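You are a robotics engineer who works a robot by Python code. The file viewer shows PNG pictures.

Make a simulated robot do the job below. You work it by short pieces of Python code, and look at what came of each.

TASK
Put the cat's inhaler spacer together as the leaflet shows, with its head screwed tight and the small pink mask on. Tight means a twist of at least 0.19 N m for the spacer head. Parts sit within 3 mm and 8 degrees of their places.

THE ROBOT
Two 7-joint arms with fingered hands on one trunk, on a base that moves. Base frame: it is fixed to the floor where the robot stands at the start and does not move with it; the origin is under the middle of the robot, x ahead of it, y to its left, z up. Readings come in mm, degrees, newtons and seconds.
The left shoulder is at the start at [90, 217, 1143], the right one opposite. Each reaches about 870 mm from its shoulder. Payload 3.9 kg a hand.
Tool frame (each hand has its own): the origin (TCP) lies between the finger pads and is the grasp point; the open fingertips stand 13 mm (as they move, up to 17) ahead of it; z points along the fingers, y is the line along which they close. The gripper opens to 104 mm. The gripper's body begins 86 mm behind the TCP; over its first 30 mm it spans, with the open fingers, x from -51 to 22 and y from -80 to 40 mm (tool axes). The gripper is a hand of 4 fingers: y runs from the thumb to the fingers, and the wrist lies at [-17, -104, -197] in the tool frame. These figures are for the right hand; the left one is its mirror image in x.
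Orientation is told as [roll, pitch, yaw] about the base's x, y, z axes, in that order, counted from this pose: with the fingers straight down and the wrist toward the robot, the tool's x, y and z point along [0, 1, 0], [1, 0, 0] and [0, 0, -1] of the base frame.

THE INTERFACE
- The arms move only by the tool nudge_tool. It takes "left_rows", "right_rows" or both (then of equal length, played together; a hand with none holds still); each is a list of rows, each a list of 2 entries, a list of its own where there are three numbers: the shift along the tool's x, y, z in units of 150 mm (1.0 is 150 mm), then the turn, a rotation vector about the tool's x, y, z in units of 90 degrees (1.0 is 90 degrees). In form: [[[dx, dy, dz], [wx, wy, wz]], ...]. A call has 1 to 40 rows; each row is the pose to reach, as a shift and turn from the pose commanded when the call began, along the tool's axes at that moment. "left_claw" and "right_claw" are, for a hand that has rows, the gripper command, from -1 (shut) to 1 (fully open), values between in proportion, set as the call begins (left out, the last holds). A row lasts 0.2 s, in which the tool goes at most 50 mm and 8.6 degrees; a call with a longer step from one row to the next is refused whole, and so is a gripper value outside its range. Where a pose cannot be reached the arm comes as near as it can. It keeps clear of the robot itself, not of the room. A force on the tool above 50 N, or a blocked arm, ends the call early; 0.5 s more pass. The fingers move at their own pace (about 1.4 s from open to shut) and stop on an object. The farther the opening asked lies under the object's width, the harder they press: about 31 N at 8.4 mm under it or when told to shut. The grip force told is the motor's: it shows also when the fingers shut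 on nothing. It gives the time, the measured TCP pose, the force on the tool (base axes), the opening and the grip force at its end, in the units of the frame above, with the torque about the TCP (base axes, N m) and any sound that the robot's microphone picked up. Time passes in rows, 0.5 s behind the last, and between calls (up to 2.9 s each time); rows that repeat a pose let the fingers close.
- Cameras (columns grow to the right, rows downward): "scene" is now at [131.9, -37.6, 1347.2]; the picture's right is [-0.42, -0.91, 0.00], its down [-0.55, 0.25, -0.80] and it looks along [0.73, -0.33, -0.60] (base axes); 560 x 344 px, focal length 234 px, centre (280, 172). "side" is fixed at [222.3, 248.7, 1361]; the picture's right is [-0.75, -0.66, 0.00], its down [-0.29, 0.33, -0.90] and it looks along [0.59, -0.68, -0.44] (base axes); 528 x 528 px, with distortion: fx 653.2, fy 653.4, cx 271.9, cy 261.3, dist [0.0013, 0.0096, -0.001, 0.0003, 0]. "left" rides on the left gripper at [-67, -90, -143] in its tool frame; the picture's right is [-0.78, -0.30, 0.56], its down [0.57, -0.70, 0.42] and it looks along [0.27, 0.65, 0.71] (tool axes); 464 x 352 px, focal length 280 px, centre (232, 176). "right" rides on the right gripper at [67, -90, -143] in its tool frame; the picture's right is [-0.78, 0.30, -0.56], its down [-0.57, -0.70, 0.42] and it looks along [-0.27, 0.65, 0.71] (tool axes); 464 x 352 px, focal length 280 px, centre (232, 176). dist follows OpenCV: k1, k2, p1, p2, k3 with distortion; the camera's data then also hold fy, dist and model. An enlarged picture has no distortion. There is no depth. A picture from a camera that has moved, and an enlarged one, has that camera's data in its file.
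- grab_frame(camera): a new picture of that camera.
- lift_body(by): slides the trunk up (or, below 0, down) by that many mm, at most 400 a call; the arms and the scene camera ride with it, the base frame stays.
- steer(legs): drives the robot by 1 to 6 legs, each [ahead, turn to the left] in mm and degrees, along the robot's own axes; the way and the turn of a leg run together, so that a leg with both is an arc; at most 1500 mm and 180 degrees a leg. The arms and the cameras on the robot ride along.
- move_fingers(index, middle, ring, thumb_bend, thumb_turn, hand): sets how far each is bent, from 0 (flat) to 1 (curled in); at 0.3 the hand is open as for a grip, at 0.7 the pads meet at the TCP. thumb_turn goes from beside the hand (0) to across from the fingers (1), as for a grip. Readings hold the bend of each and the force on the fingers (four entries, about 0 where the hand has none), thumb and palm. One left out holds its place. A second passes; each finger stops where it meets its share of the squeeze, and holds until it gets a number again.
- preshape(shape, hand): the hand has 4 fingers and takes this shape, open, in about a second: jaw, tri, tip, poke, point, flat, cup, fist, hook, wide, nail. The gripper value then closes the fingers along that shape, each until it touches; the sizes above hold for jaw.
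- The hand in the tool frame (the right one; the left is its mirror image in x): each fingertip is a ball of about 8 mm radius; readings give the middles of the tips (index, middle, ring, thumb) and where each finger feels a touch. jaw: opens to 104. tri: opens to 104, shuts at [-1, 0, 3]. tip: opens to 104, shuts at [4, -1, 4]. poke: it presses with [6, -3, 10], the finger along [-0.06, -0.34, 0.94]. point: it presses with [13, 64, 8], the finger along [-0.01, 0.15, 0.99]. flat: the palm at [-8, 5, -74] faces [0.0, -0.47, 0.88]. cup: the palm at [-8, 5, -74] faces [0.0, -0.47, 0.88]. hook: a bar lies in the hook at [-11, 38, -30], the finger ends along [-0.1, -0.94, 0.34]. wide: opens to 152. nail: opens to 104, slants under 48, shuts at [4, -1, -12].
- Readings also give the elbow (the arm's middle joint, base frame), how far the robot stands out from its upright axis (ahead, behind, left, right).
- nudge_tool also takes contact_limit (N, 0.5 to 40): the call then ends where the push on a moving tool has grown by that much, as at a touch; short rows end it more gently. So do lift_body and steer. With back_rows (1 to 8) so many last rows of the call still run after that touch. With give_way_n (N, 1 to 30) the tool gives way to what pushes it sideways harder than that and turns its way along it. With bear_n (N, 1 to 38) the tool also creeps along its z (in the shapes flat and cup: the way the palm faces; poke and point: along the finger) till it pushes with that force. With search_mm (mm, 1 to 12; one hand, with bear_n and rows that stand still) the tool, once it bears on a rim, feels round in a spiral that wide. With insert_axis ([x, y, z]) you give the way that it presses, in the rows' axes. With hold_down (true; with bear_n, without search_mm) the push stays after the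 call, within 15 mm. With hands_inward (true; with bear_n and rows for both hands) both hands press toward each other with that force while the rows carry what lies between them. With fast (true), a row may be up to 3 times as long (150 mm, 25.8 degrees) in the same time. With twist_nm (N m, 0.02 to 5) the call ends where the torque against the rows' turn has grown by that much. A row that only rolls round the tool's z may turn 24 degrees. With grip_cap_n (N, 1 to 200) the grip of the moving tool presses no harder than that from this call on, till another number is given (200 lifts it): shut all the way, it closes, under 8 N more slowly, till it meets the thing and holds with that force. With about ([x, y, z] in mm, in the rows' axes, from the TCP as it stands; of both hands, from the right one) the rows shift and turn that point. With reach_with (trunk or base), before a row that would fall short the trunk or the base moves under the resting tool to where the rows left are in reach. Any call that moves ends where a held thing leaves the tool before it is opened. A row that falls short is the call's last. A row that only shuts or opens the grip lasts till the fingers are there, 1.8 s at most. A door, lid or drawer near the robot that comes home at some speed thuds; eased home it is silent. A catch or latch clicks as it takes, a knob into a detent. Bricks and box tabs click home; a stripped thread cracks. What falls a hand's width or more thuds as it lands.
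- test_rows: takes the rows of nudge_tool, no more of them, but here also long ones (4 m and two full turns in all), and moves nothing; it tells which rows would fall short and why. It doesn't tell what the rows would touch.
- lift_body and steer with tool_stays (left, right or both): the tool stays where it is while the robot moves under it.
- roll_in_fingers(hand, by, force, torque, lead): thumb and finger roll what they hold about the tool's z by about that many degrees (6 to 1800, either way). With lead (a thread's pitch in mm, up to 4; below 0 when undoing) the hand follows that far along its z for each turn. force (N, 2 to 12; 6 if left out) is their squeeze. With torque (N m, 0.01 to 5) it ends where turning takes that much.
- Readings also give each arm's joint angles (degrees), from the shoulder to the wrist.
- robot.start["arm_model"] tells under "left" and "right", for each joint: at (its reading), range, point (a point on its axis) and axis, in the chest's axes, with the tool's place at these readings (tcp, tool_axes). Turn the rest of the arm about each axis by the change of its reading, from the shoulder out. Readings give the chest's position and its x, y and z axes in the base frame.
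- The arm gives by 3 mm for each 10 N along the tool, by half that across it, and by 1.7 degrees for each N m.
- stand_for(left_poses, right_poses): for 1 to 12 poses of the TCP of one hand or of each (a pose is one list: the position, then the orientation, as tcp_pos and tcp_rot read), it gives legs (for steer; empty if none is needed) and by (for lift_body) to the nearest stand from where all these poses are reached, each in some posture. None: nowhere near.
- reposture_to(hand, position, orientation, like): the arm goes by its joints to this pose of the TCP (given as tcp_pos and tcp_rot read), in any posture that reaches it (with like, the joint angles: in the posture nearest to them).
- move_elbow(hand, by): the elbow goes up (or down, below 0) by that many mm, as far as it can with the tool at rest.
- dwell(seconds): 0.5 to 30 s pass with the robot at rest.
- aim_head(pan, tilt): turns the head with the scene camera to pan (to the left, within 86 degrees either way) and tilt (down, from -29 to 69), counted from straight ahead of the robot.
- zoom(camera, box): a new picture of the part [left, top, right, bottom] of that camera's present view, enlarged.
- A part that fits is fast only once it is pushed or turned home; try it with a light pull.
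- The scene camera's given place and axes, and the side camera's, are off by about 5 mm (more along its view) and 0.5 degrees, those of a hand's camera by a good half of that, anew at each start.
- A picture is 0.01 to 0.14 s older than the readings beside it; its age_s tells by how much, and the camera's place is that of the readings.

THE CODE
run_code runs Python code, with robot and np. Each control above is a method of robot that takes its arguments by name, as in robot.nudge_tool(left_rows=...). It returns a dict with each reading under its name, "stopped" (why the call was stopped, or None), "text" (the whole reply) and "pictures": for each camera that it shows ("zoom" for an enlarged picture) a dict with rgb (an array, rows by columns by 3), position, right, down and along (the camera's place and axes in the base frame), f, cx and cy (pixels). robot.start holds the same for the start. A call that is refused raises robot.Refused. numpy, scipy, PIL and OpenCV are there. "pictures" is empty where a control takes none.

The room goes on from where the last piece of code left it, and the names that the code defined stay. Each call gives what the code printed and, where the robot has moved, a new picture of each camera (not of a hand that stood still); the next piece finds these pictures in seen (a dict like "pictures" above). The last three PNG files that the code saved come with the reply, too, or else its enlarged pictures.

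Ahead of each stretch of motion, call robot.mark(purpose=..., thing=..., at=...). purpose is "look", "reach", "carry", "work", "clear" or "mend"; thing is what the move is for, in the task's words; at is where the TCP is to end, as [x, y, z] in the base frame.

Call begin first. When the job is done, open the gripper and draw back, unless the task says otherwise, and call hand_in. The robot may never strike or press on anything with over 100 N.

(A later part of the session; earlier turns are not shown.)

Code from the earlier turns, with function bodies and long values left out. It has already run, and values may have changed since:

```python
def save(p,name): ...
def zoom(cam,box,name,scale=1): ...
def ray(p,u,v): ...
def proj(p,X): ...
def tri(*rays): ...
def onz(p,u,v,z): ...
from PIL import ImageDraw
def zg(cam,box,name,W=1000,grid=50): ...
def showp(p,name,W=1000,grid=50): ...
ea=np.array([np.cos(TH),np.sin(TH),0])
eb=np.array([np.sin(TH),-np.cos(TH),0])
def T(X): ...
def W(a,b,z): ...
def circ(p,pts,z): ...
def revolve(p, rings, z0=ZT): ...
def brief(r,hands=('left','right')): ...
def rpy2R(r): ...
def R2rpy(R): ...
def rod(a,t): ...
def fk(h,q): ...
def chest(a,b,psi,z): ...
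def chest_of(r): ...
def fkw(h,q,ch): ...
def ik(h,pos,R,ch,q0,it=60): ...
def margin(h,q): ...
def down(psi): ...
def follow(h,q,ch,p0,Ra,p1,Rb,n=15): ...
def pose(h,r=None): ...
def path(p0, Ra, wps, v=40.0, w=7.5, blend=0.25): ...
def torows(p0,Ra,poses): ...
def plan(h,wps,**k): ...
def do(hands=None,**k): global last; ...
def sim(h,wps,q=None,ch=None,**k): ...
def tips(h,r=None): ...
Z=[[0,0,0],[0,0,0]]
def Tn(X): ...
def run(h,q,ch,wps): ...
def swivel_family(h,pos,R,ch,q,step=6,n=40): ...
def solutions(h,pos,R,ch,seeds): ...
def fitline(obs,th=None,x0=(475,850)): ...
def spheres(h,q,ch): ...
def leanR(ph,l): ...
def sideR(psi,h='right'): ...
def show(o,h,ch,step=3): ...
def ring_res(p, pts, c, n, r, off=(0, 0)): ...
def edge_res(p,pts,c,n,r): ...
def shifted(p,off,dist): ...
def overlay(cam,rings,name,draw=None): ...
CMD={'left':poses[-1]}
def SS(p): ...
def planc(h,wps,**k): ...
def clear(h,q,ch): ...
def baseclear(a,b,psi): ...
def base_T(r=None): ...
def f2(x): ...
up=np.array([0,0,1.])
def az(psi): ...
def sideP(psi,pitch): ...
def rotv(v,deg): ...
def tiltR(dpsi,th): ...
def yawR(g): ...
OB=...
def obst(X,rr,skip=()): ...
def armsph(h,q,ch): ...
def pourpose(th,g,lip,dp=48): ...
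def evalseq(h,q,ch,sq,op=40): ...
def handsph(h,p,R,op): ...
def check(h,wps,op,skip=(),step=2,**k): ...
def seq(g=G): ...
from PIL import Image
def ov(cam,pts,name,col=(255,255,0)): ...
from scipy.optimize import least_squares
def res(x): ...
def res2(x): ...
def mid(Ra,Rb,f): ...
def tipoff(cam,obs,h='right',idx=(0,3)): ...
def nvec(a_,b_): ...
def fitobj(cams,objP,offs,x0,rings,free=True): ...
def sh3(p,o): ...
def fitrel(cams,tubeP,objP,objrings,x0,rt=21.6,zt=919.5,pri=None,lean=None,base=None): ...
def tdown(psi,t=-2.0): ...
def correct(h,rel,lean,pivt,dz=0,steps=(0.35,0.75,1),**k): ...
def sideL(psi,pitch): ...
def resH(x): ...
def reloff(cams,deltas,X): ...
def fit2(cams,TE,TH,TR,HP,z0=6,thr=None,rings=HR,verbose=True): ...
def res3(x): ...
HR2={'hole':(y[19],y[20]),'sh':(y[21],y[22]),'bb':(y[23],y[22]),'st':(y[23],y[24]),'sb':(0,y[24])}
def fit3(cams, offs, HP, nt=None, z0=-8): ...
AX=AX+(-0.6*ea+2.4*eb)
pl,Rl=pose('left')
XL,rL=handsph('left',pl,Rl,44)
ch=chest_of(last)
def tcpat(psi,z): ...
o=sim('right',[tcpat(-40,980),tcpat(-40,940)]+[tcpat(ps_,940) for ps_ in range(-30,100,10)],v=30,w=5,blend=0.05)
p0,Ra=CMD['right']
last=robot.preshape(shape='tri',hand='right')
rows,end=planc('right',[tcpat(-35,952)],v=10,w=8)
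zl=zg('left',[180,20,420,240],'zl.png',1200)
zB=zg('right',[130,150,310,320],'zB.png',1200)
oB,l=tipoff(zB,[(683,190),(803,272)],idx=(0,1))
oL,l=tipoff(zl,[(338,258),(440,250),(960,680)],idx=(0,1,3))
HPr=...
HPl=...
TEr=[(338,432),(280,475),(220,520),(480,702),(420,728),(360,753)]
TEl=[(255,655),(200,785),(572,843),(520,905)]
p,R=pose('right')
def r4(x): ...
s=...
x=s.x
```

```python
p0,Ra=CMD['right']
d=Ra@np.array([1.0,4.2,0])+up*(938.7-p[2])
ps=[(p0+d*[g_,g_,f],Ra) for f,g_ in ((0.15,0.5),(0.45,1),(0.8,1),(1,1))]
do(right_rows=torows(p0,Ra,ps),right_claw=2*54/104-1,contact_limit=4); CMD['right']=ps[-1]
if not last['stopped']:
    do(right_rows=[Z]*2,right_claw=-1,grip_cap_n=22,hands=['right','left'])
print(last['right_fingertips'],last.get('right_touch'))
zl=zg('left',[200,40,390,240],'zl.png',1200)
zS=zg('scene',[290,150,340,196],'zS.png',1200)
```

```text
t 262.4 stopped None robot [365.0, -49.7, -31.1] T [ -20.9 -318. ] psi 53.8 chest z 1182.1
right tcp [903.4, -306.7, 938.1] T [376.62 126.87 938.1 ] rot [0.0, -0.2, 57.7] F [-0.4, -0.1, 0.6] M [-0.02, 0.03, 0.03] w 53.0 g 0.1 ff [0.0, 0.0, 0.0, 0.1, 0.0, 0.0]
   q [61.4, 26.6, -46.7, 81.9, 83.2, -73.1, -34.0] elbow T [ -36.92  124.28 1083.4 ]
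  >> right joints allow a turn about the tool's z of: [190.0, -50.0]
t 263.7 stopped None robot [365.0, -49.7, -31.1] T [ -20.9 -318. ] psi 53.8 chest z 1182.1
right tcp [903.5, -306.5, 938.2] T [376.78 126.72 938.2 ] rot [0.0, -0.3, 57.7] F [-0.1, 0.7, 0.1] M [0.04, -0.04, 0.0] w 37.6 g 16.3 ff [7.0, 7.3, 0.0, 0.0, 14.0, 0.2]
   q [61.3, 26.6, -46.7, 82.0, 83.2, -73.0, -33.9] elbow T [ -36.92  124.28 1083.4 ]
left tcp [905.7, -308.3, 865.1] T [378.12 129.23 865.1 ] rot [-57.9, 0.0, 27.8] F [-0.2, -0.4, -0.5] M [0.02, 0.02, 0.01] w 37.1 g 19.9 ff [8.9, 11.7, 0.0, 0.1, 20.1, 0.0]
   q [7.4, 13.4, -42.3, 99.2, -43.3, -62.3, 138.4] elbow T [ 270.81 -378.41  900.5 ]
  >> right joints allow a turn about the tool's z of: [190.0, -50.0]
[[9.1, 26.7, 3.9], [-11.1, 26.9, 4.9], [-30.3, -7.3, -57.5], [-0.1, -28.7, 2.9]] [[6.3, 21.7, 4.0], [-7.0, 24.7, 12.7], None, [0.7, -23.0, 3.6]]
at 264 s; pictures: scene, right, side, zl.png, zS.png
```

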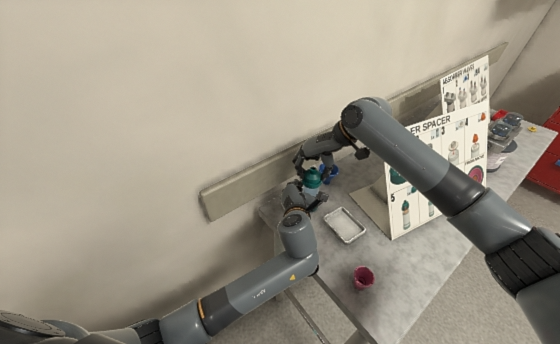

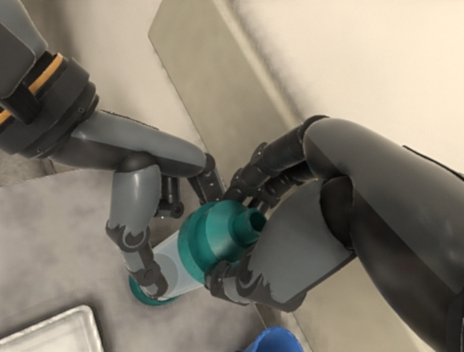

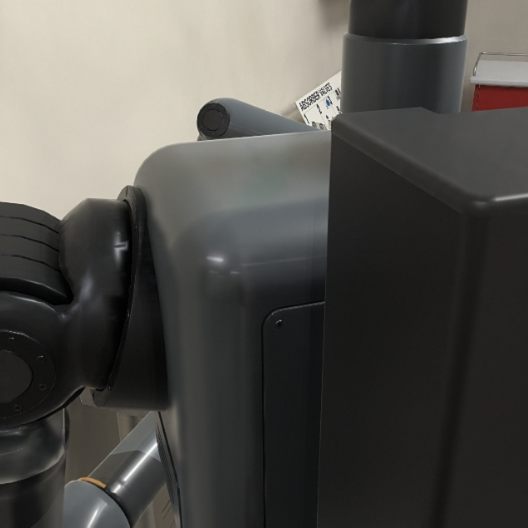

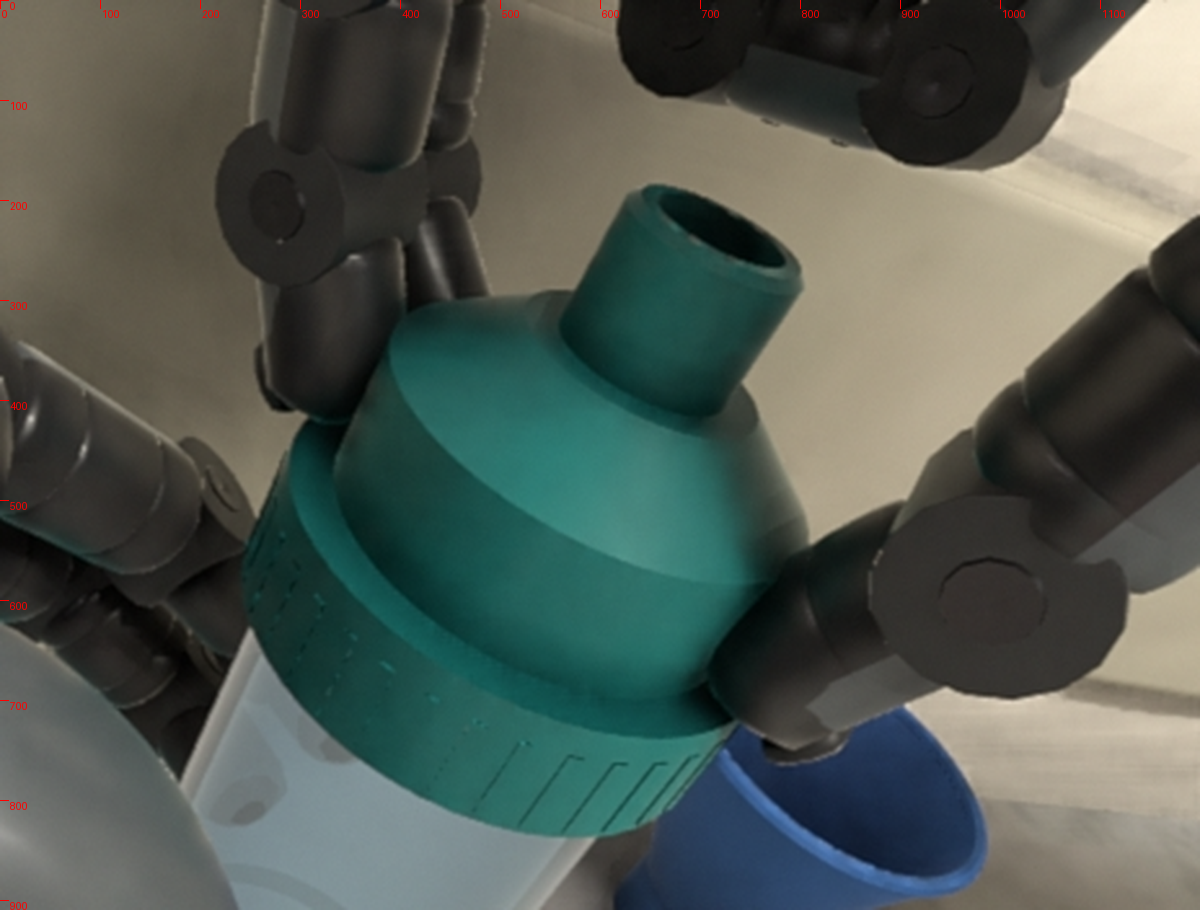

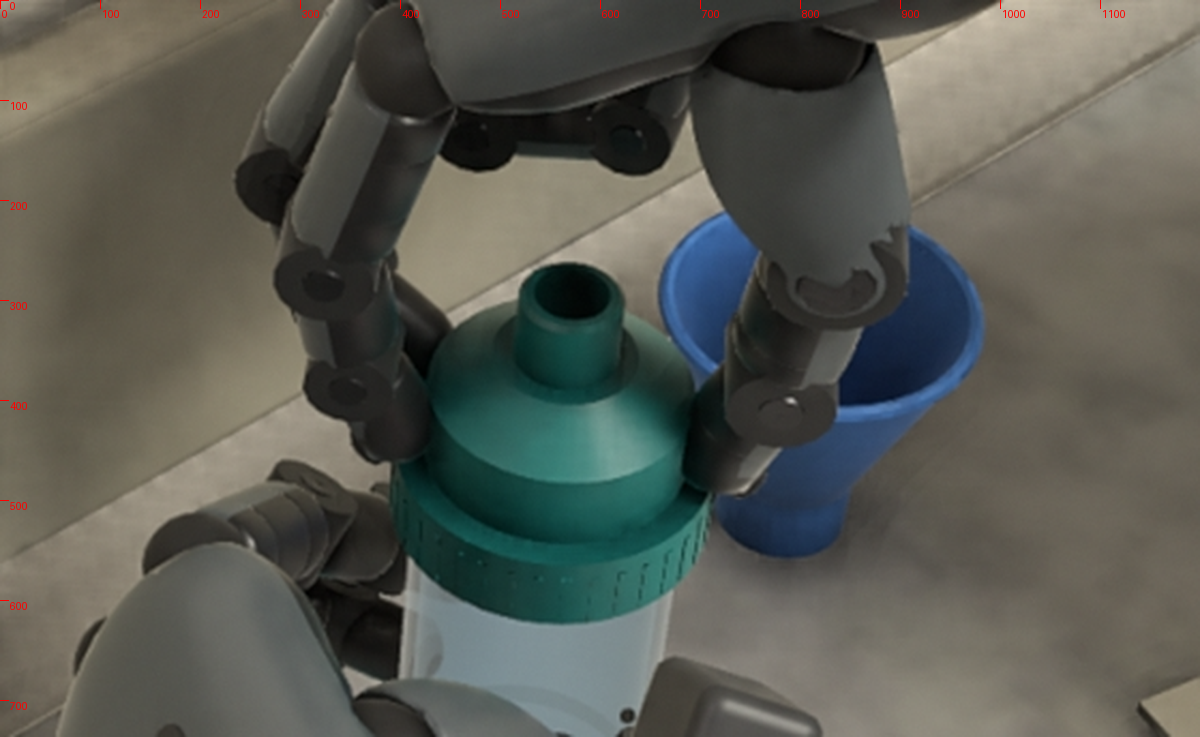

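```python
print(CMD)
print(last['text'])
print(OB)
ref0=zg('left',[200,40,390,240],'l0.png',1200)
```

```text
{'left': (array([ 906.53, -308.74,  863.  ]), array([[-0.25,  0.89,  0.39],
       [ 0.47,  0.46, -0.75],
       [-0.85,  0.  , -0.53]])), 'right': (array([ 904.67, -306.53,  938.  ]), array([[-0.85,  0.53,  0.  ],
       [ 0.53,  0.85, -0.  ],
       [-0.  , -0.  , -1.  ]]))}
t: 263.7
left_tcp_pos: [905.7, -308.3, 865.1]
left_tcp_rot: [-57.9, 0.0, 27.8]
left_wrist_force: [-0.2, -0.4, -0.5]
left_mean force: [0.17, -0.11, -0.06]
left_wrist_torque: [0.02, 0.02, 0.01]
left_gripper_width: 37.1
left_gripper_force: 19.9
left_shape: tri
left_bend: [0.58, 0.57, 1.0, 0.59, 1.0]
left_finger forces: [8.9, 11.7, 0.0, 0.1, 20.1, 0.0]
left_fingertips: [[-9.2, 24.4, 3.9], [11.0, 25.2, 3.4], [29.7, -4.3, -63.8], [0.2, -31.2, 3.2]]
left_touch: [[-7.7, 19.0, 2.1], [11.6, 21.0, 4.0], -, [1.8, -26.7, 1.2]]
left_joint angles: [7.4, 13.4, -42.3, 99.2, -43.3, -62.3, 138.4]
left_elbow: [610.8, 118.6, 900.5]
right_tcp_pos: [903.5, -306.5, 938.2]
right_tcp_rot: [0.0, -0.3, 57.7]
right_wrist_force: [-0.1, 0.7, 0.1]
right_mean force: [0.02, 0.11, 0.0]
right_wrist_torque: [0.04, -0.04, 0.0]
right_gripper_width: 37.6
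right_gripper_force: 16.3
right_shape: tri
right_bend: [0.56, 0.55, 0.98, 0.55, 1.0]
right_finger forces: [7.0, 7.3, 0.0, 0.0, 14.0, 0.2]
right_fingertips: [[9.1, 26.7, 3.9], [-11.1, 26.9, 4.9], [-30.3, -7.3, -57.5], [-0.1, -28.7, 2.9]]
right_touch: [[6.3, 21.7, 4.0], [-7.0, 24.7, 12.7], -, [0.7, -23.0, 3.6]]
right_joint angles: [61.3, 26.6, -46.7, 82.0, 83.2, -73.0, -33.9]
right_elbow: [520.9, -463.9, 1083.4]
right joints allow a turn about the tool's z of: [190.0, -50.0]
trunk travel left (down, up): [-635.0, 305.0]
robot x, y, heading: [365.0, -49.7, -31.1]
stands out: [661.0, 241.0, 339.0, 358.0]
chest position: [363.3, -44.8, 1182.1]
chest axes: [[0.8558, -0.5174, -0.0003], [0.5174, 0.8558, 0.0], [0.0002, -0.0001, 1.0]]
head pan, tilt: [14.9, 44.0]
{'tube': (array([380., 132.]), 27, 940), 'head': (array([308.54,  55.35]), 27, 853), 'pink': (array([124.57,  62.41]), 24, 848), 'blue': (array([415., 250.]), 34, 863)}
at 264 s; pictures: l0.png
```

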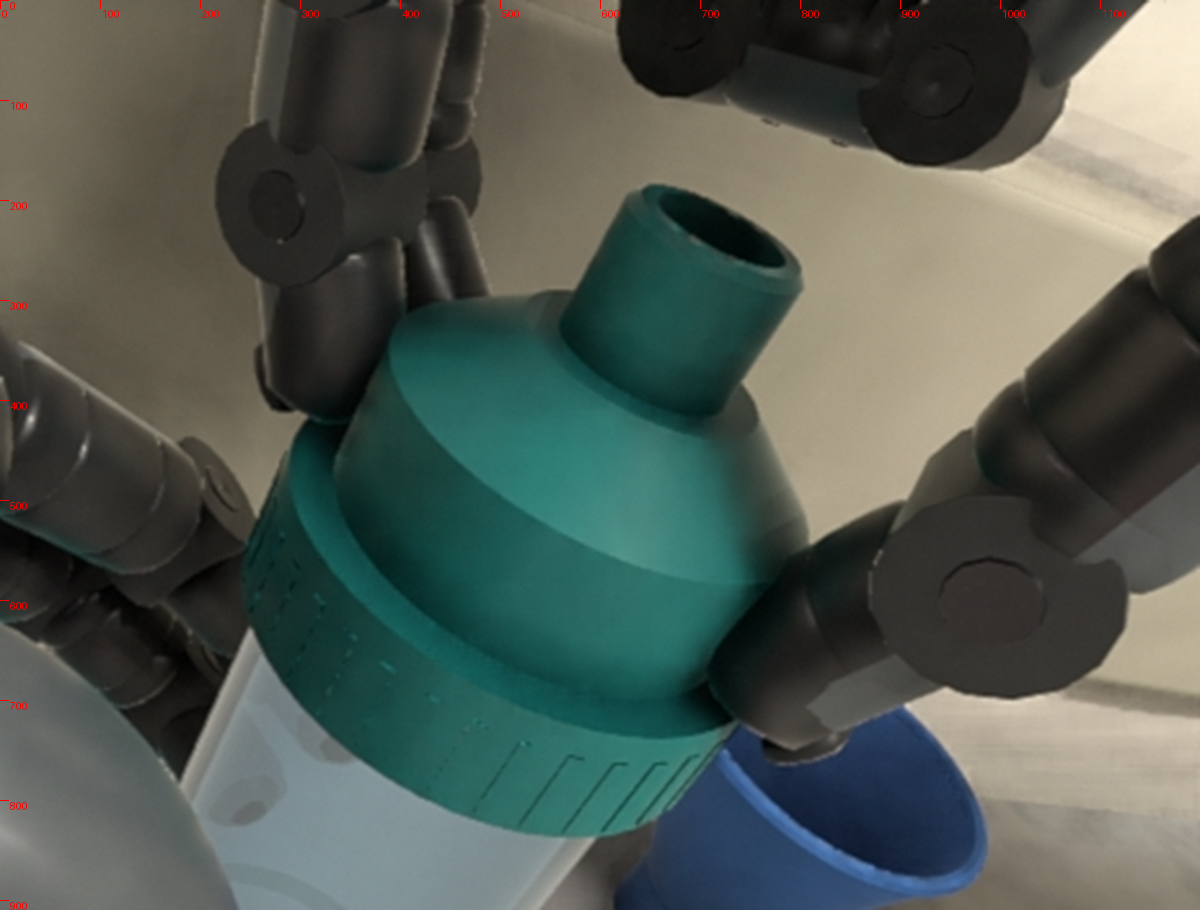

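```python
robot.mark(purpose='work',thing='spacer head',at=[float(x) for x in CMD['right'][0]])
def rollrows(angs): return [[[0,0,0],[0,0,float(a/90)]] for a in angs]
angs=[0,0]+list(np.cumsum([3,6]+[8.4]*11+[5.6,3]))
print(angs)
do(right_rows=rollrows(angs),about=[-0.5,-0.5,0],bear_n=6,twist_nm=0.18,hands=('left','right'))
print(last['right_fingertips'],last['right_touch'])
c1=zg('left',[200,40,390,240],'l1.png',1200)
```

```text
[0, 0, np.float64(3.0), np.float64(9.0), np.float64(17.4), np.float64(25.799999999999997), np.float64(34.199999999999996), np.float64(42.599999999999994), np.float64(50.99999999999999), np.float64(59.39999999999999), np.float64(67.8), np.float64(76.2), np.float64(84.60000000000001), np.float64(93.00000000000001), np.float64(101.40000000000002), np.float64(107.00000000000001), np.float64(110.00000000000001)]
t 267.6 stopped None robot [365.0, -49.7, -31.1] T [ -20.9 -318. ] psi 53.8 chest z 1180.9
left tcp [905.6, -308.2, 865.1] T [378.07 129.1  865.1 ] rot [-57.8, 0.1, 27.7] F [3.2, 1.2, -0.5] M [0.0, 0.11, -0.08] w 37.8 g 19.8 ff [9.6, 12.1, 0.0, 0.0, 17.9, 0.0]
   q [7.4, 13.5, -42.2, 99.2, -43.1, -62.2, 138.2] elbow T [ 274.34 -377.79  899.1 ]
right tcp [904.4, -309.4, 937.5] T [376.5  129.74 937.5 ] rot [-0.1, -0.1, -52.3] F [-1.8, -1.4, 5.7] M [-0.18, -0.13, 0.02] w 35.6 g 22.3 ff [13.1, 12.5, 0.0, 0.0, 22.5, 0.0]
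   q [55.2, 11.3, -54.7, 88.1, 14.9, -103.4, 84.5] elbow T [   4.03   69.65 1030.  ]
  >> right joints allow a turn about the tool's z of: [80.0, -160.0]
[[8.7, 24.1, 4.6], [-10.5, 26.3, 4.2], [-30.2, -5.3, -64.8], [-0.1, -28.7, 2.9]] [[8.4, 20.6, 5.1], [-7.2, 25.5, 12.7], None, [-0.1, -24.1, 3.0]]
at 268 s; pictures: scene, right, side, l1.png
```

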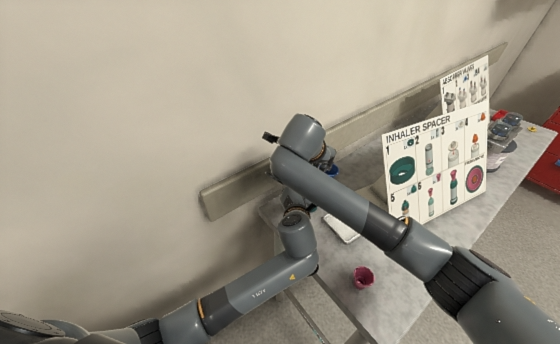

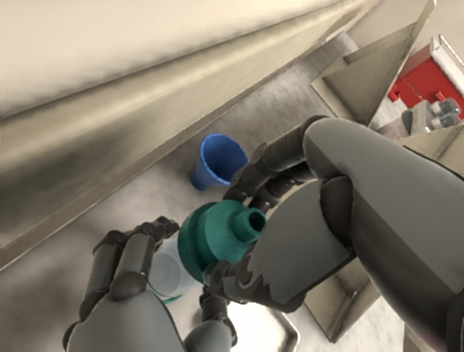

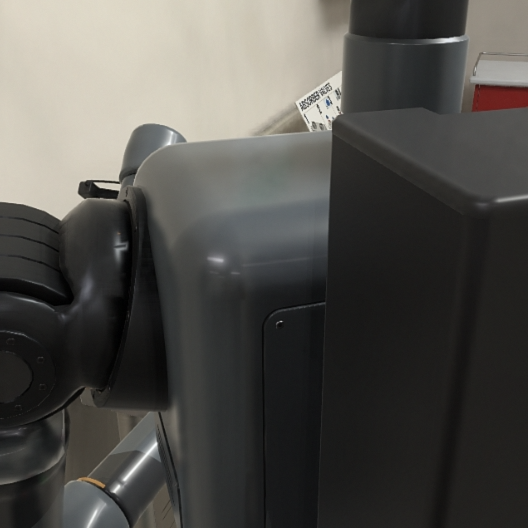

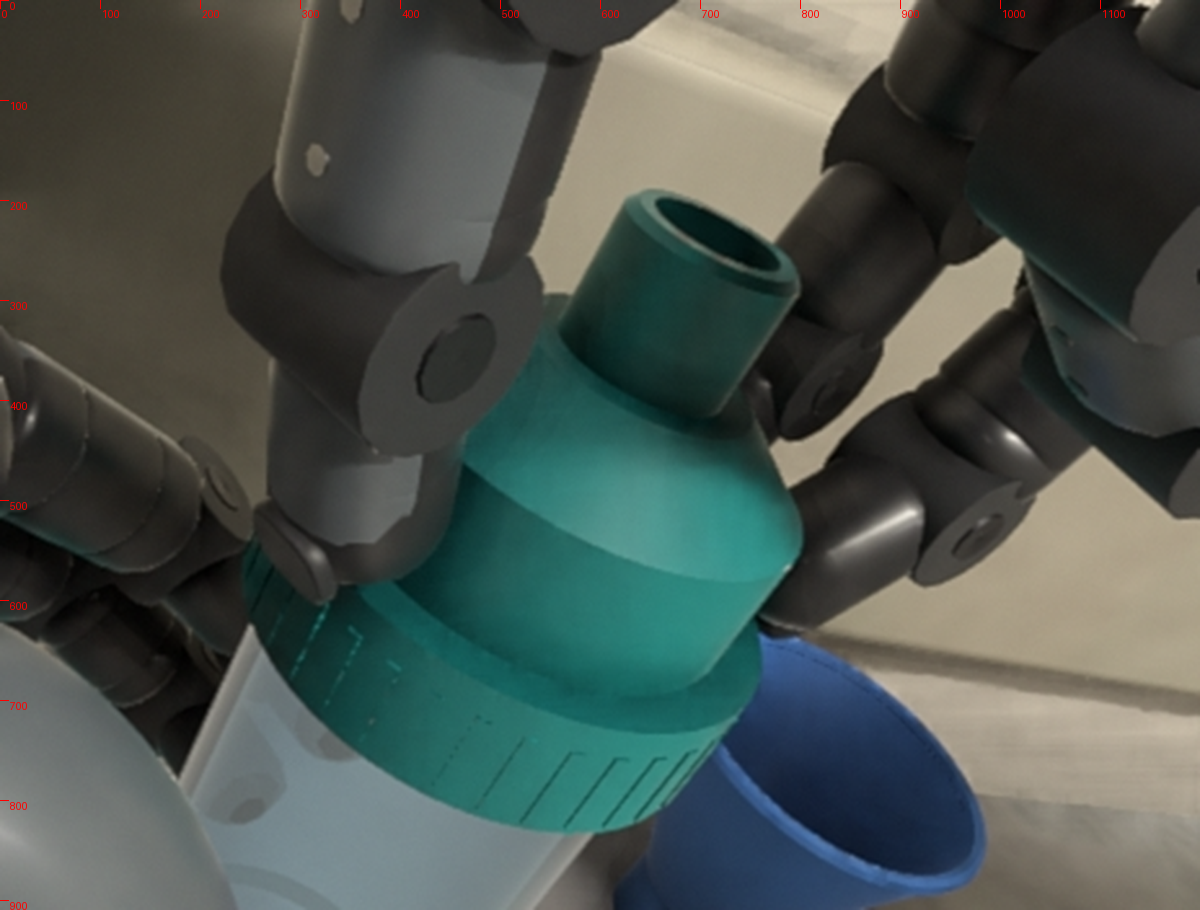

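```python
CMD['right']=(CMD['right'][0]-up*1.5,down(75))
a=zg('scene',[380,165,470,235],'s1.png',1200)
b=zg('right',[130,170,300,300],'r1.png',1200)
c=zg('left',[140,130,370,304],'l2.png',1200)
print(last['text'])
```

```text
t: 267.6
left_tcp_pos: [905.6, -308.2, 865.1]
left_tcp_rot: [-57.8, 0.1, 27.7]
left_wrist_force: [3.2, 1.2, -0.5]
left_wrist_torque: [0.0, 0.11, -0.08]
left_gripper_width: 37.8
left_gripper_force: 19.8
left_shape: tri
left_bend: [0.57, 0.57, 1.0, 0.58, 1.0]
left_finger forces: [9.6, 12.1, 0.0, 0.0, 17.9, 0.0]
left_fingertips: [[-9.2, 24.4, 3.9], [10.8, 26.0, 3.3], [29.7, -4.3, -63.8], [0.2, -31.2, 3.2]]
left_touch: [[-7.8, 19.4, 1.5], [11.1, 20.9, 4.4], -, [1.0, -26.5, 0.6]]
left_joint angles: [7.4, 13.5, -42.2, 99.2, -43.1, -62.2, 138.2]
left_elbow: [614.3, 119.4, 899.1]
right_tcp_pos: [904.4, -309.4, 937.5]
right_tcp_rot: [-0.1, -0.1, -52.3]
right_wrist_force: [-1.8, -1.4, 5.7]
right_wrist_torque: [-0.18, -0.13, 0.02]
right_gripper_width: 35.6
right_gripper_force: 22.3
right_shape: tri
right_bend: [0.56, 0.55, 1.0, 0.59, 1.0]
right_finger forces: [13.1, 12.5, 0.0, 0.0, 22.5, 0.0]
right_fingertips: [[8.7, 24.1, 4.6], [-10.5, 26.3, 4.2], [-30.2, -5.3, -64.8], [-0.1, -28.7, 2.9]]
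right_touch: [[8.4, 20.6, 5.1], [-7.2, 25.5, 12.7], -, [-0.1, -24.1, 3.0]]
right_joint angles: [55.2, 11.3, -54.7, 88.1, 14.9, -103.4, 84.5]
right_elbow: [537.6, -397.7, 1030.0]
right joints allow a turn about the tool's z of: [80.0, -160.0]
trunk travel left (down, up): [-635.0, 305.0]
robot x, y, heading: [365.0, -49.7, -31.1]
stands out: [659.0, 241.0, 340.0, 295.0]
chest position: [363.0, -45.0, 1180.9]
chest axes: [[0.8557, -0.5174, 0.0003], [0.5174, 0.8557, 0.0001], [-0.0003, 0.0001, 1.0]]
head pan, tilt: [14.9, 44.0]
at 268 s; pictures: s1.png, r1.png, l2.png
```

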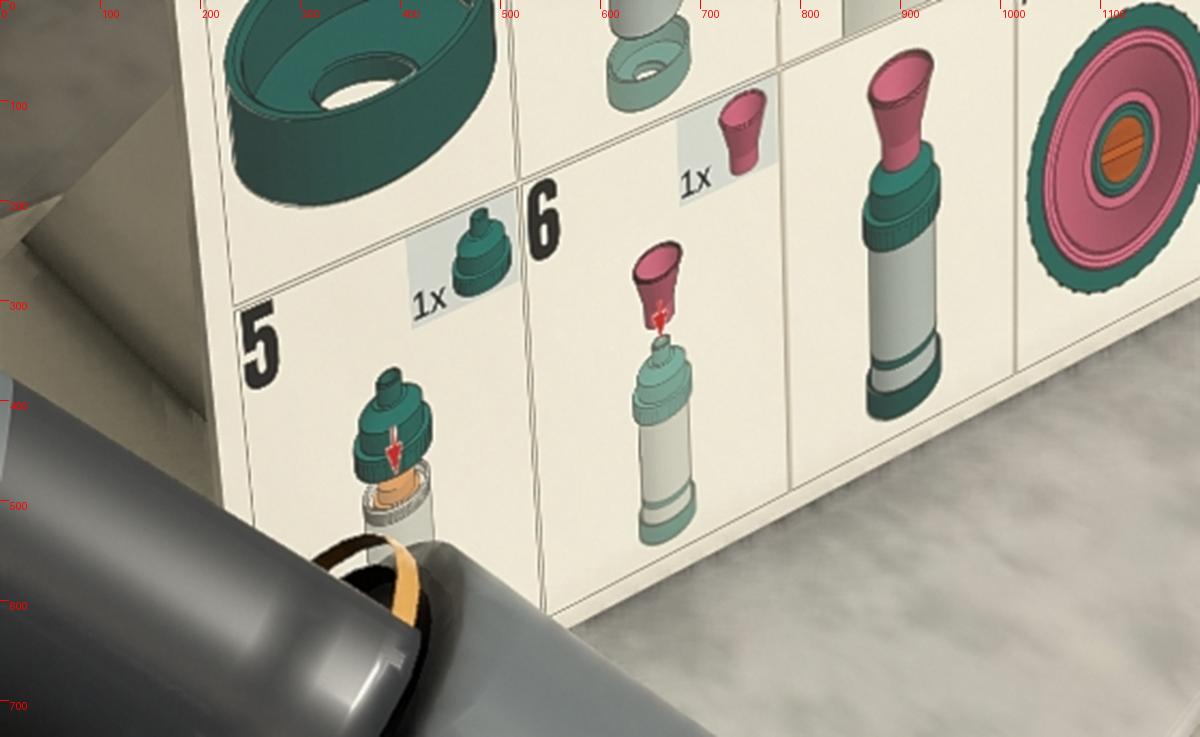

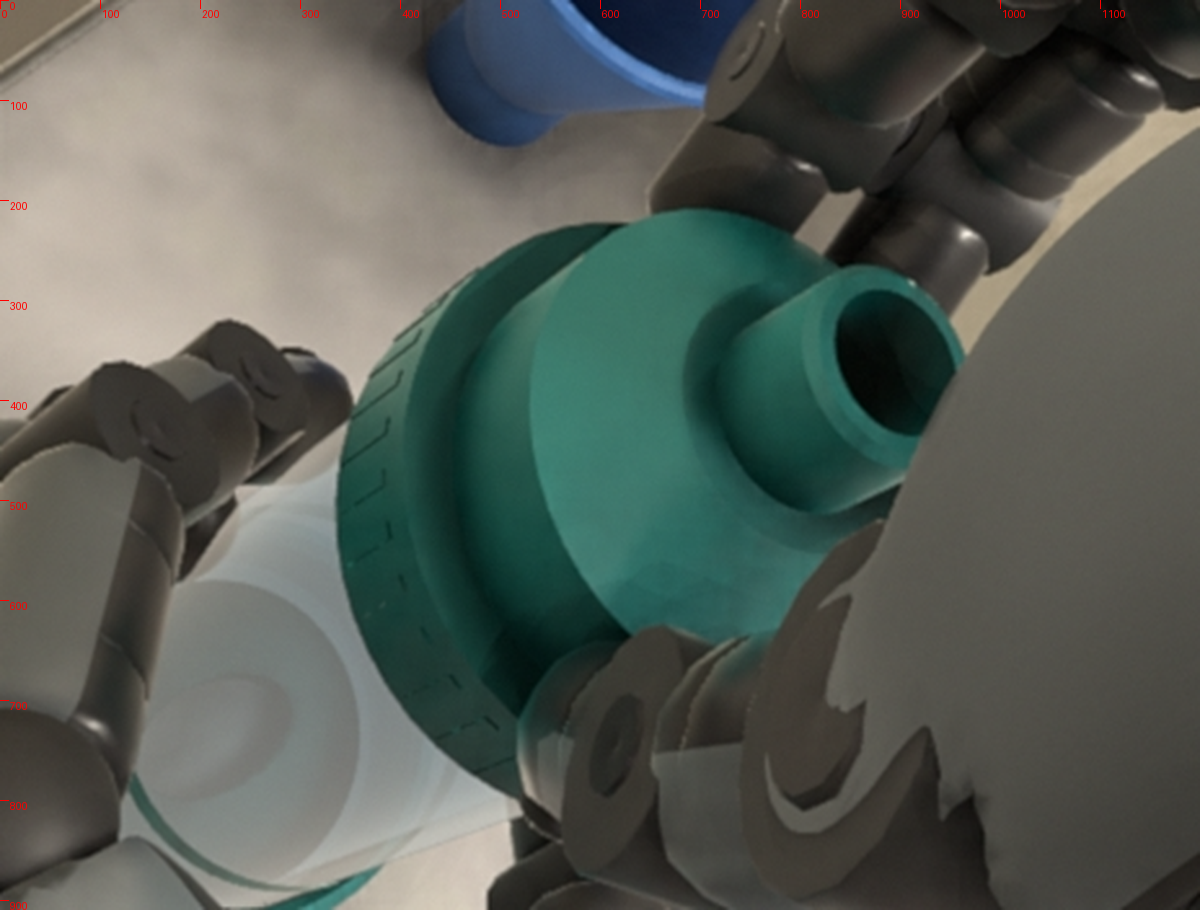

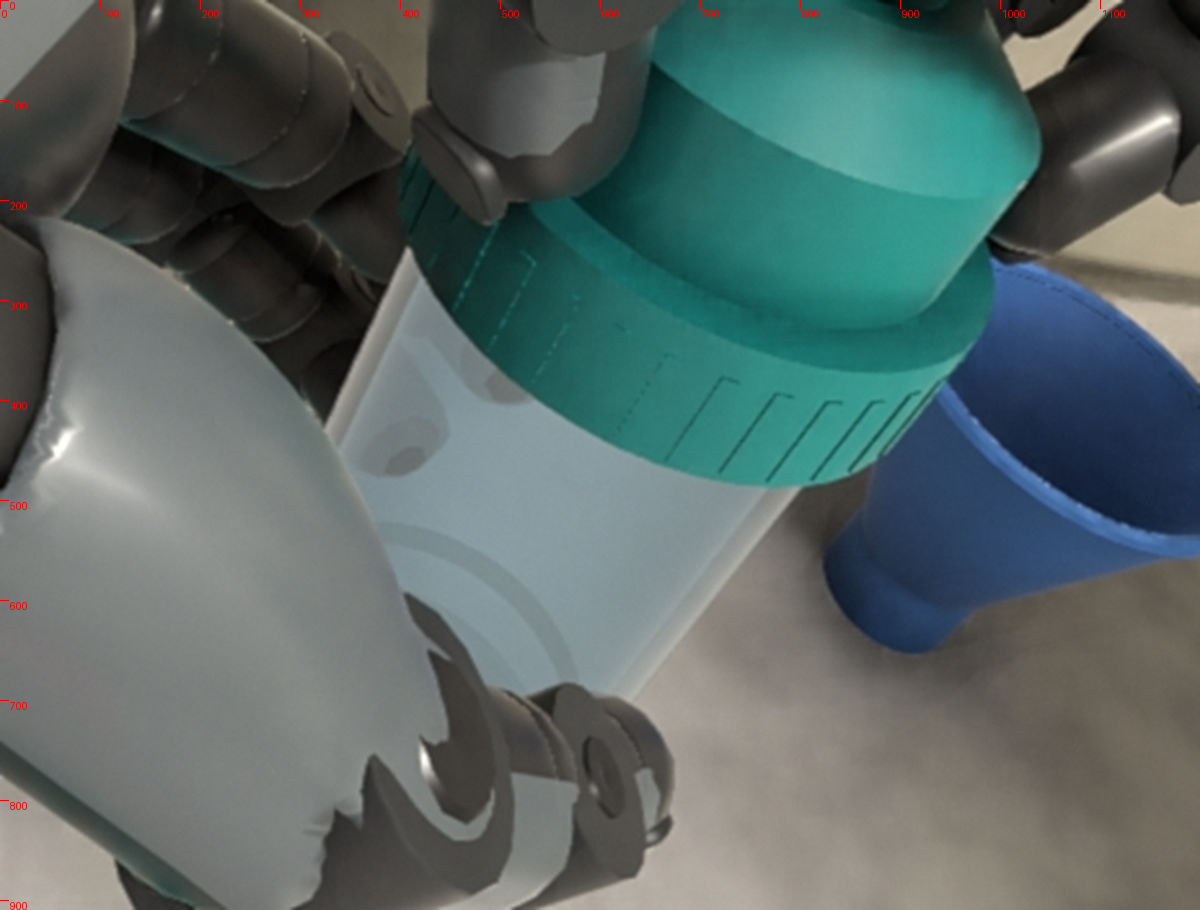

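```python
print(HR2)
from scipy.ndimage import map_coordinates, gaussian_filter
def snap(cam,pts,rad=7,sig=1.5):
    # refine polyline points to the strongest colour edge along the normal
    im=np.stack([gaussian_filter(cam['rgb'][...,k].astype(float),sig) for k in range(3)],-1)
    pts=np.array(pts,float); tg=np.gradient(pts,axis=0); tg/=np.linalg.norm(tg,axis=1)[:,None]; nr=np.c_[-tg[:,1],tg[:,0]]
    s=np.arange(-rad,rad+.01,.25); out=[]
    for p,t,n in zip(pts,tg,nr):
        prof=0
        for o in (-4,-2,0,2,4):
            q=p+o*t+np.outer(s,n); prof=prof+np.stack([map_coordinates(im[...,k],[q[:,1],q[:,0]],order=1) for k in range(3)],-1)
        g=np.linalg.norm(np.gradient(prof,axis=0),axis=1); g=gaussian_filter(g,3); out.append(p+n*s[np.argmax(g)])
    return [tuple(x) for x in out]
P0=dict(sb=[(262,648),(290,692),(320,724),(360,757),(400,783),(440,803),(480,819),(520,830),(560,836)],
        bt=[(398,385),(425,428),(460,467),(500,500),(550,531),(600,554),(650,572),(700,583),(740,584)],
        bb=[(340,505),(360,545),(395,585),(440,622),(500,658),(560,682),(610,694),(660,698)],
        sp=[(562,335),(580,360),(610,385),(650,405),(690,414)],
        tl=[(240,652),(225,685),(210,720),(195,752)],tr=[(580,848),(565,866),(550,884),(538,900)])
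P1=dict(sb=[(262,646),(290,690),(320,723),(360,756),(400,781),(440,801),(480,816),(520,827),(560,833)],
        bt=[(475,477),(500,497),(550,529),(600,553),(650,571),(700,581),(740,581)],
        bb=[(420,605),(440,622),(500,658),(560,682),(610,694),(650,697)],
        sp=[(562,337),(580,362),(610,387),(650,407),(690,416)],
        tl=[(240,650),(225,683),(210,718),(195,750)],tr=[(578,846),(563,864),(548,882),(536,898)])
for cam,P,nm in ((ref0,P0,'a0.png'),(c1,P1,'a1.png')):
    im=Image.fromarray(cam['rgb']); d=ImageDraw.Draw(im)
    for k in P:
        P[k]=snap(cam,P[k])
        for u,v in P[k]: d.ellipse([u-2,v-2,u+2,v+2],fill=(255,0,0))
    im.save(nm)
for k in P0: print(k,np.round(P0[k],1).tolist(),'\n  ',np.round(P1[k],1).tolist())
```

```text
{'hole': (np.float64(51.49753660440376), np.float64(6.0286262280293395)), 'sh': (np.float64(29.532411326940718), np.float64(22.582859853330245)), 'bb': (np.float64(14.855166869840716), np.float64(22.582859853330245)), 'st': (np.float64(14.855166869840716), np.float64(27.516698187469437)), 'sb': (0, np.float64(27.516698187469437))}
sb [[261.2, 648.5], [289.6, 692.3], [319.3, 724.7], [358.8, 758.6], [398.9, 785.0], [439.0, 805.3], [479.3, 821.1], [519.6, 832.0], [559.9, 836.7]] 
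   [[262.0, 646.0], [290.8, 689.4], [321.0, 721.9], [360.7, 755.0], [400.1, 780.8], [439.9, 801.2], [479.7, 817.0], [520.0, 827.0], [560.1, 832.0]]
bt [[397.6, 385.3], [425.4, 427.7], [462.1, 464.8], [502.5, 496.5], [552.0, 527.3], [601.0, 551.5], [650.7, 569.6], [700.2, 581.3], [740.0, 584.5]] 
   [[477.7, 473.7], [503.0, 492.7], [552.8, 524.0], [602.0, 548.2], [651.2, 566.7], [700.3, 578.5], [740.0, 581.2]]
bb [[338.4, 505.8], [359.2, 545.6], [393.4, 586.6], [438.1, 624.7], [498.4, 661.1], [558.9, 685.3], [609.6, 696.7], [660.1, 696.8]] 
   [[419.5, 605.6], [440.3, 621.6], [500.0, 658.0], [562.2, 675.3], [610.5, 691.0], [650.1, 695.5]]
sp [[560.8, 335.9], [580.0, 360.0], [610.7, 383.9], [650.2, 404.5], [689.5, 416.2]] 
   [[560.6, 338.0], [580.4, 361.7], [611.4, 384.9], [650.5, 405.6], [690.1, 415.8]]
tl [[237.7, 651.0], [222.7, 684.0], [207.0, 718.7], [192.7, 750.9]] 
   [[237.0, 648.7], [221.8, 681.6], [205.7, 716.1], [191.4, 748.3]]
tr [[585.4, 852.5], [570.4, 870.5], [555.5, 888.4], [543.6, 904.2]] 
   [[581.5, 848.9], [566.6, 867.0], [551.9, 885.1], [539.6, 900.7]]
at 268 s; pictures: a0.png, a1.png
```

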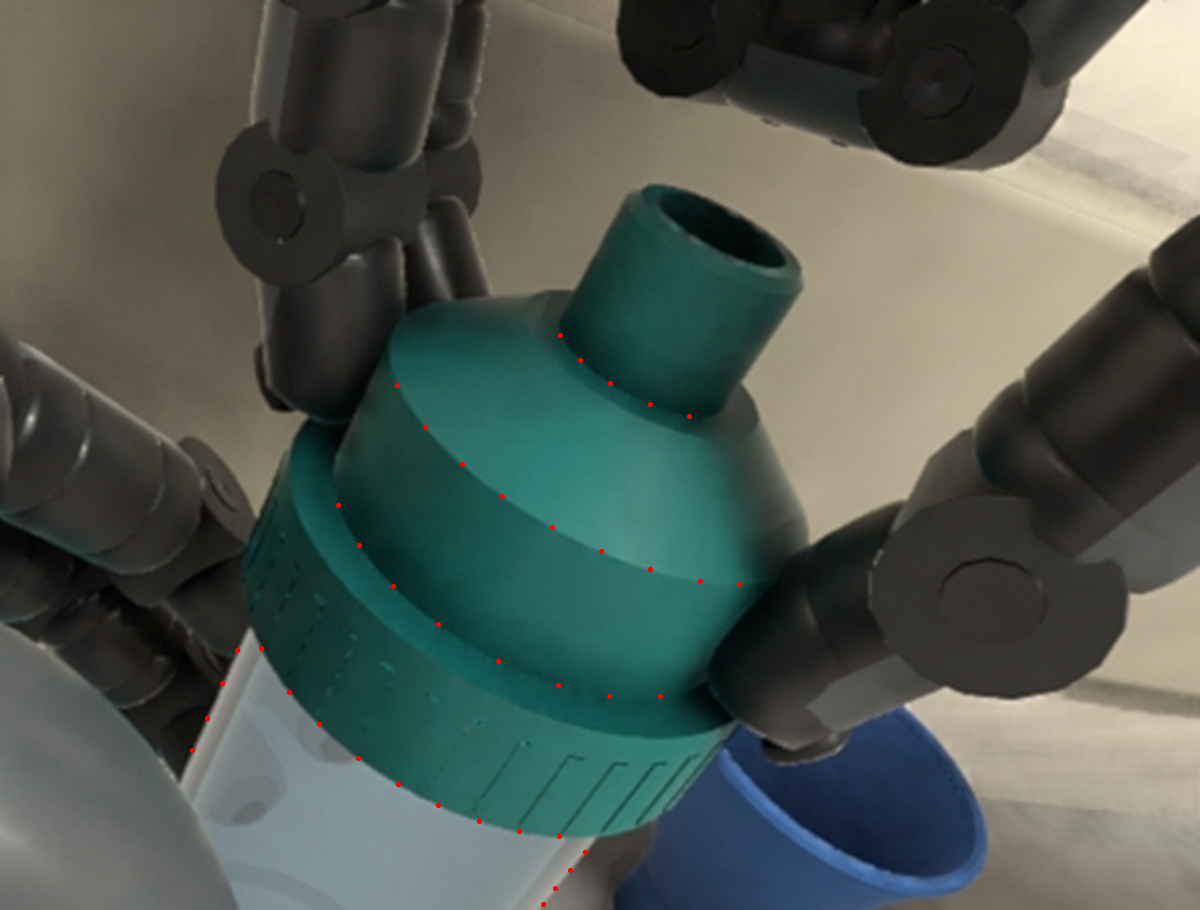

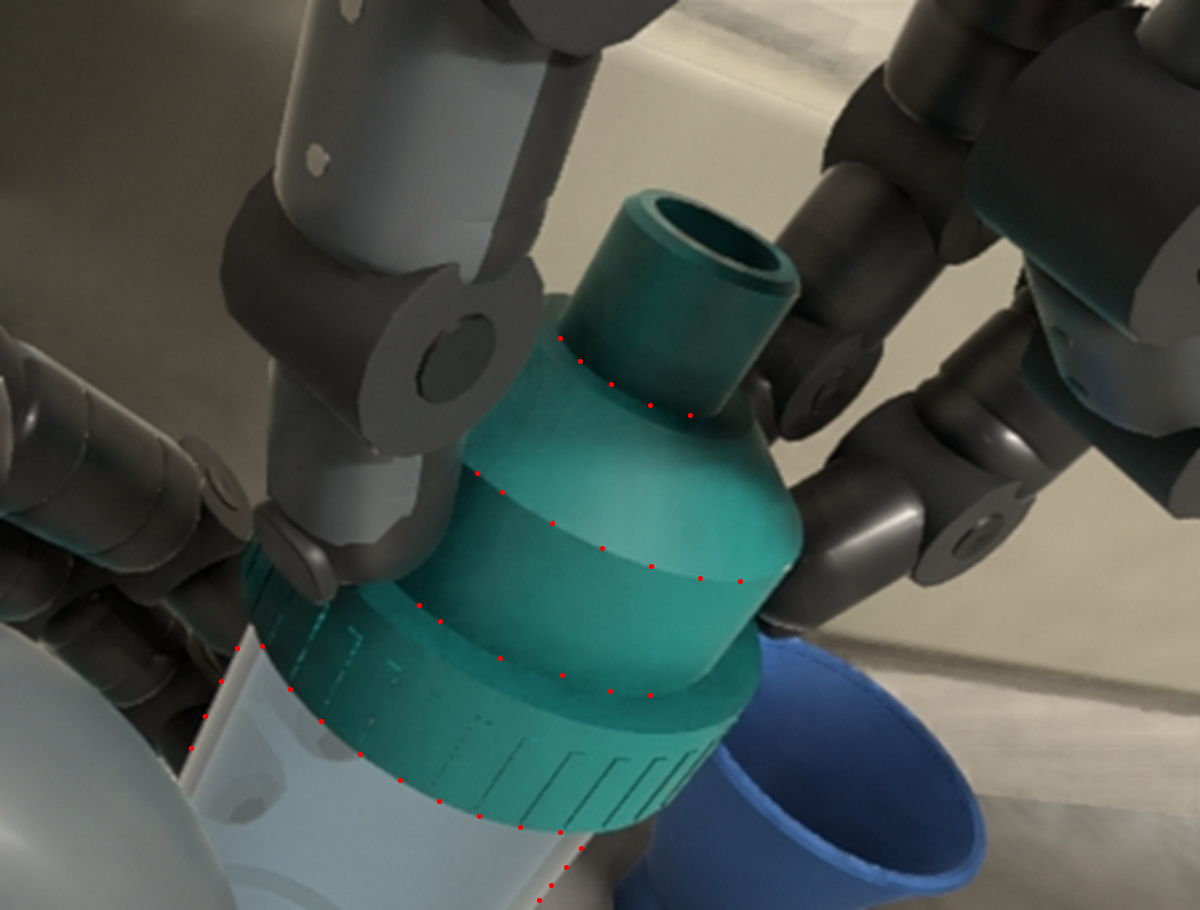

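```python
def autofit(cam,x0,rings,iters=3,tl=None,name=None,rad=(9,5,4)):
    pass
P0['top']=snap(ref0,[(650,186),(680,187),(720,200),(760,223),(790,250)]); P1['top']=snap(c1,[(650,190),(680,192),(720,206),(760,230),(788,256)])
P0['hole']=snap(ref0,[(662,208),(685,231),(715,250),(745,263),(772,268)],4); P1['hole']=snap(c1,[(659,213),(682,236),(712,255),(742,267),(768,272)],4)
P0['sl']=snap(ref0,[(622,212),(608,240),(595,265),(585,285)],5); P1['sl']=snap(c1,[(620,214),(606,242),(593,267),(582,288)],5)
P0['sr']=snap(ref0,[(795,300),(780,324),(765,348),(752,370)],5); P1['sr']=snap(c1,[(793,303),(778,327),(763,350),(750,372)],5)
RG={'sb':(0,27.52),'bt':(29.53,22.58),'bb':(14.86,22.58),'sp':(37.2,8.9),'hole':(51.5,6.03)}
def fith(cam,P,RG=RG,n0=None):
    def res(x):
        c=W(*x[:3]); n=nvec(x[3],x[4]); r=[]
        for k in RG:
            if k in P: r+=ring_res(cam,P[k],c+n*RG[k][0],n,RG[k][1])
        for k in('sl','sr'):
            if k in P: r+=edge_res(cam,P[k],c,n,8.9)
        return np.array(r)
    s=least_squares(res,[377,128,912,0.001,0.001],x_scale=[1,1,1,.02,.02],loss='soft_l1',f_scale=0.1)
    def rt(x): return np.array(edge_res(cam,P['tl']+P['tr'],W(x[0],x[1],905),up,23.5))
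    t=least_squares(rt,[377,128])
    print('head',s.x[:3].round(2),np.degrees(s.x[3:]).round(2),'rms',np.sqrt(np.mean(s.fun**2)).round(3),'tube',t.x.round(2),np.abs(t.fun).max().round(2))
    return s.x
x0_=fith(ref0,P0); x1_=fith(c1,P1)
print(T(ref0['position']),T(c1['position']),ref0['along'],c1['along'])
c1b=dict(c1); 
for k in('position','right','down','along'): c1b[k]=ref0[k]
x1b=fith(c1b,P1)
```

```text
head [372.2  129.2  914.51] [ 0.7  -0.59] rms 0.164 tube [371.09 128.46] 0.11
head [373.9  128.19 914.18] [1.08 0.3 ] rms 0.189 tube [372.65 127.29] 0.06
[278.97  54.26 996.5 ] [280.03  52.75 997.1 ] [ 0.79 -0.11 -0.6 ] [ 0.79 -0.11 -0.6 ]
head [373.21 129.51 913.83] [0.97 0.24] rms 0.189 tube [371.98 128.64] 0.06
at 268 s; pictures: none, as the robot has not moved
```

```python
G0=np.array([904.67,-306.53,938.0]); cur=G0+down(-35)@np.array([-.5,-.5,0])-down(75)@np.array([-.5,-.5,0])
AB=np.array([0.2,-1.0,0]); PSI=75
def windback(rise,psi0=-35,op=68):
    global cur,PSI
    R_=down(PSI); d=G0-cur; d[2]=rise; s=[float(x) for x in R_.T@d/150]; tot=psi0-PSI
    n=int(np.ceil(abs(tot)/21))+1; f=np.r_[0.5,np.ones(n-2),0.5]; f=np.cumsum(f)/f.sum()
    rows=[Z,[s,[0,0,0]]]+[[s,[0,0,float(tot*x/90)]] for x in f]
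    do(right_rows=rows,right_claw=op/52-1); cur=G0.copy(); PSI=psi0
def fwd(deg,tw,rate=8.4,bear=6,hold=3,**k):
    global cur,PSI
    n=int(np.ceil(deg/rate+1)); f=np.r_[0.35,0.7,np.ones(n-3),0.5]; 
    while (deg/f.sum())>rate: n+=1; f=np.r_[0.35,0.7,np.ones(n-3),0.5]
    angs=[0]*hold+list(np.cumsum(f)/f.sum()*deg)
    do(right_rows=rollrows(angs),right_claw=-1,about=[float(x) for x in AB],bear_n=bear,twist_nm=tw,hands=('left','right'),**k)
    new=22.7-last['right_tcp_rot'][2] if last['stopped'] else PSI+deg
    cur=cur+down(PSI)@AB-down(new)@AB; PSI=new; print('psi',PSI,last['right_fingertips'],last['right_touch'])
windback(2.0)
c2=zg('left',[200,40,390,240],'l2.png',1200)
```

```text
t 271.8 stopped None robot [365.0, -49.6, -31.1] T [ -20.86 -318.09] psi 53.8 chest z 1181.1
right tcp [904.0, -306.6, 935.2] T [377.21 127.   935.2 ] rot [-0.2, -0.1, 57.9] F [0.3, -0.2, 0.8] M [-0.05, 0.01, 0.0] w 68.8 g 0.0 ff [0.0, 0.1, 0.0, 0.1, 0.0, 0.0]
   q [61.7, 27.1, -47.8, 82.0, 83.9, -72.2, -34.2] elbow T [ -40.74  128.75 1086.1 ]
  >> right joints allow a turn about the tool's z of: [190.0, -50.0]
at 272 s; pictures: scene, right, side, l2.png
```

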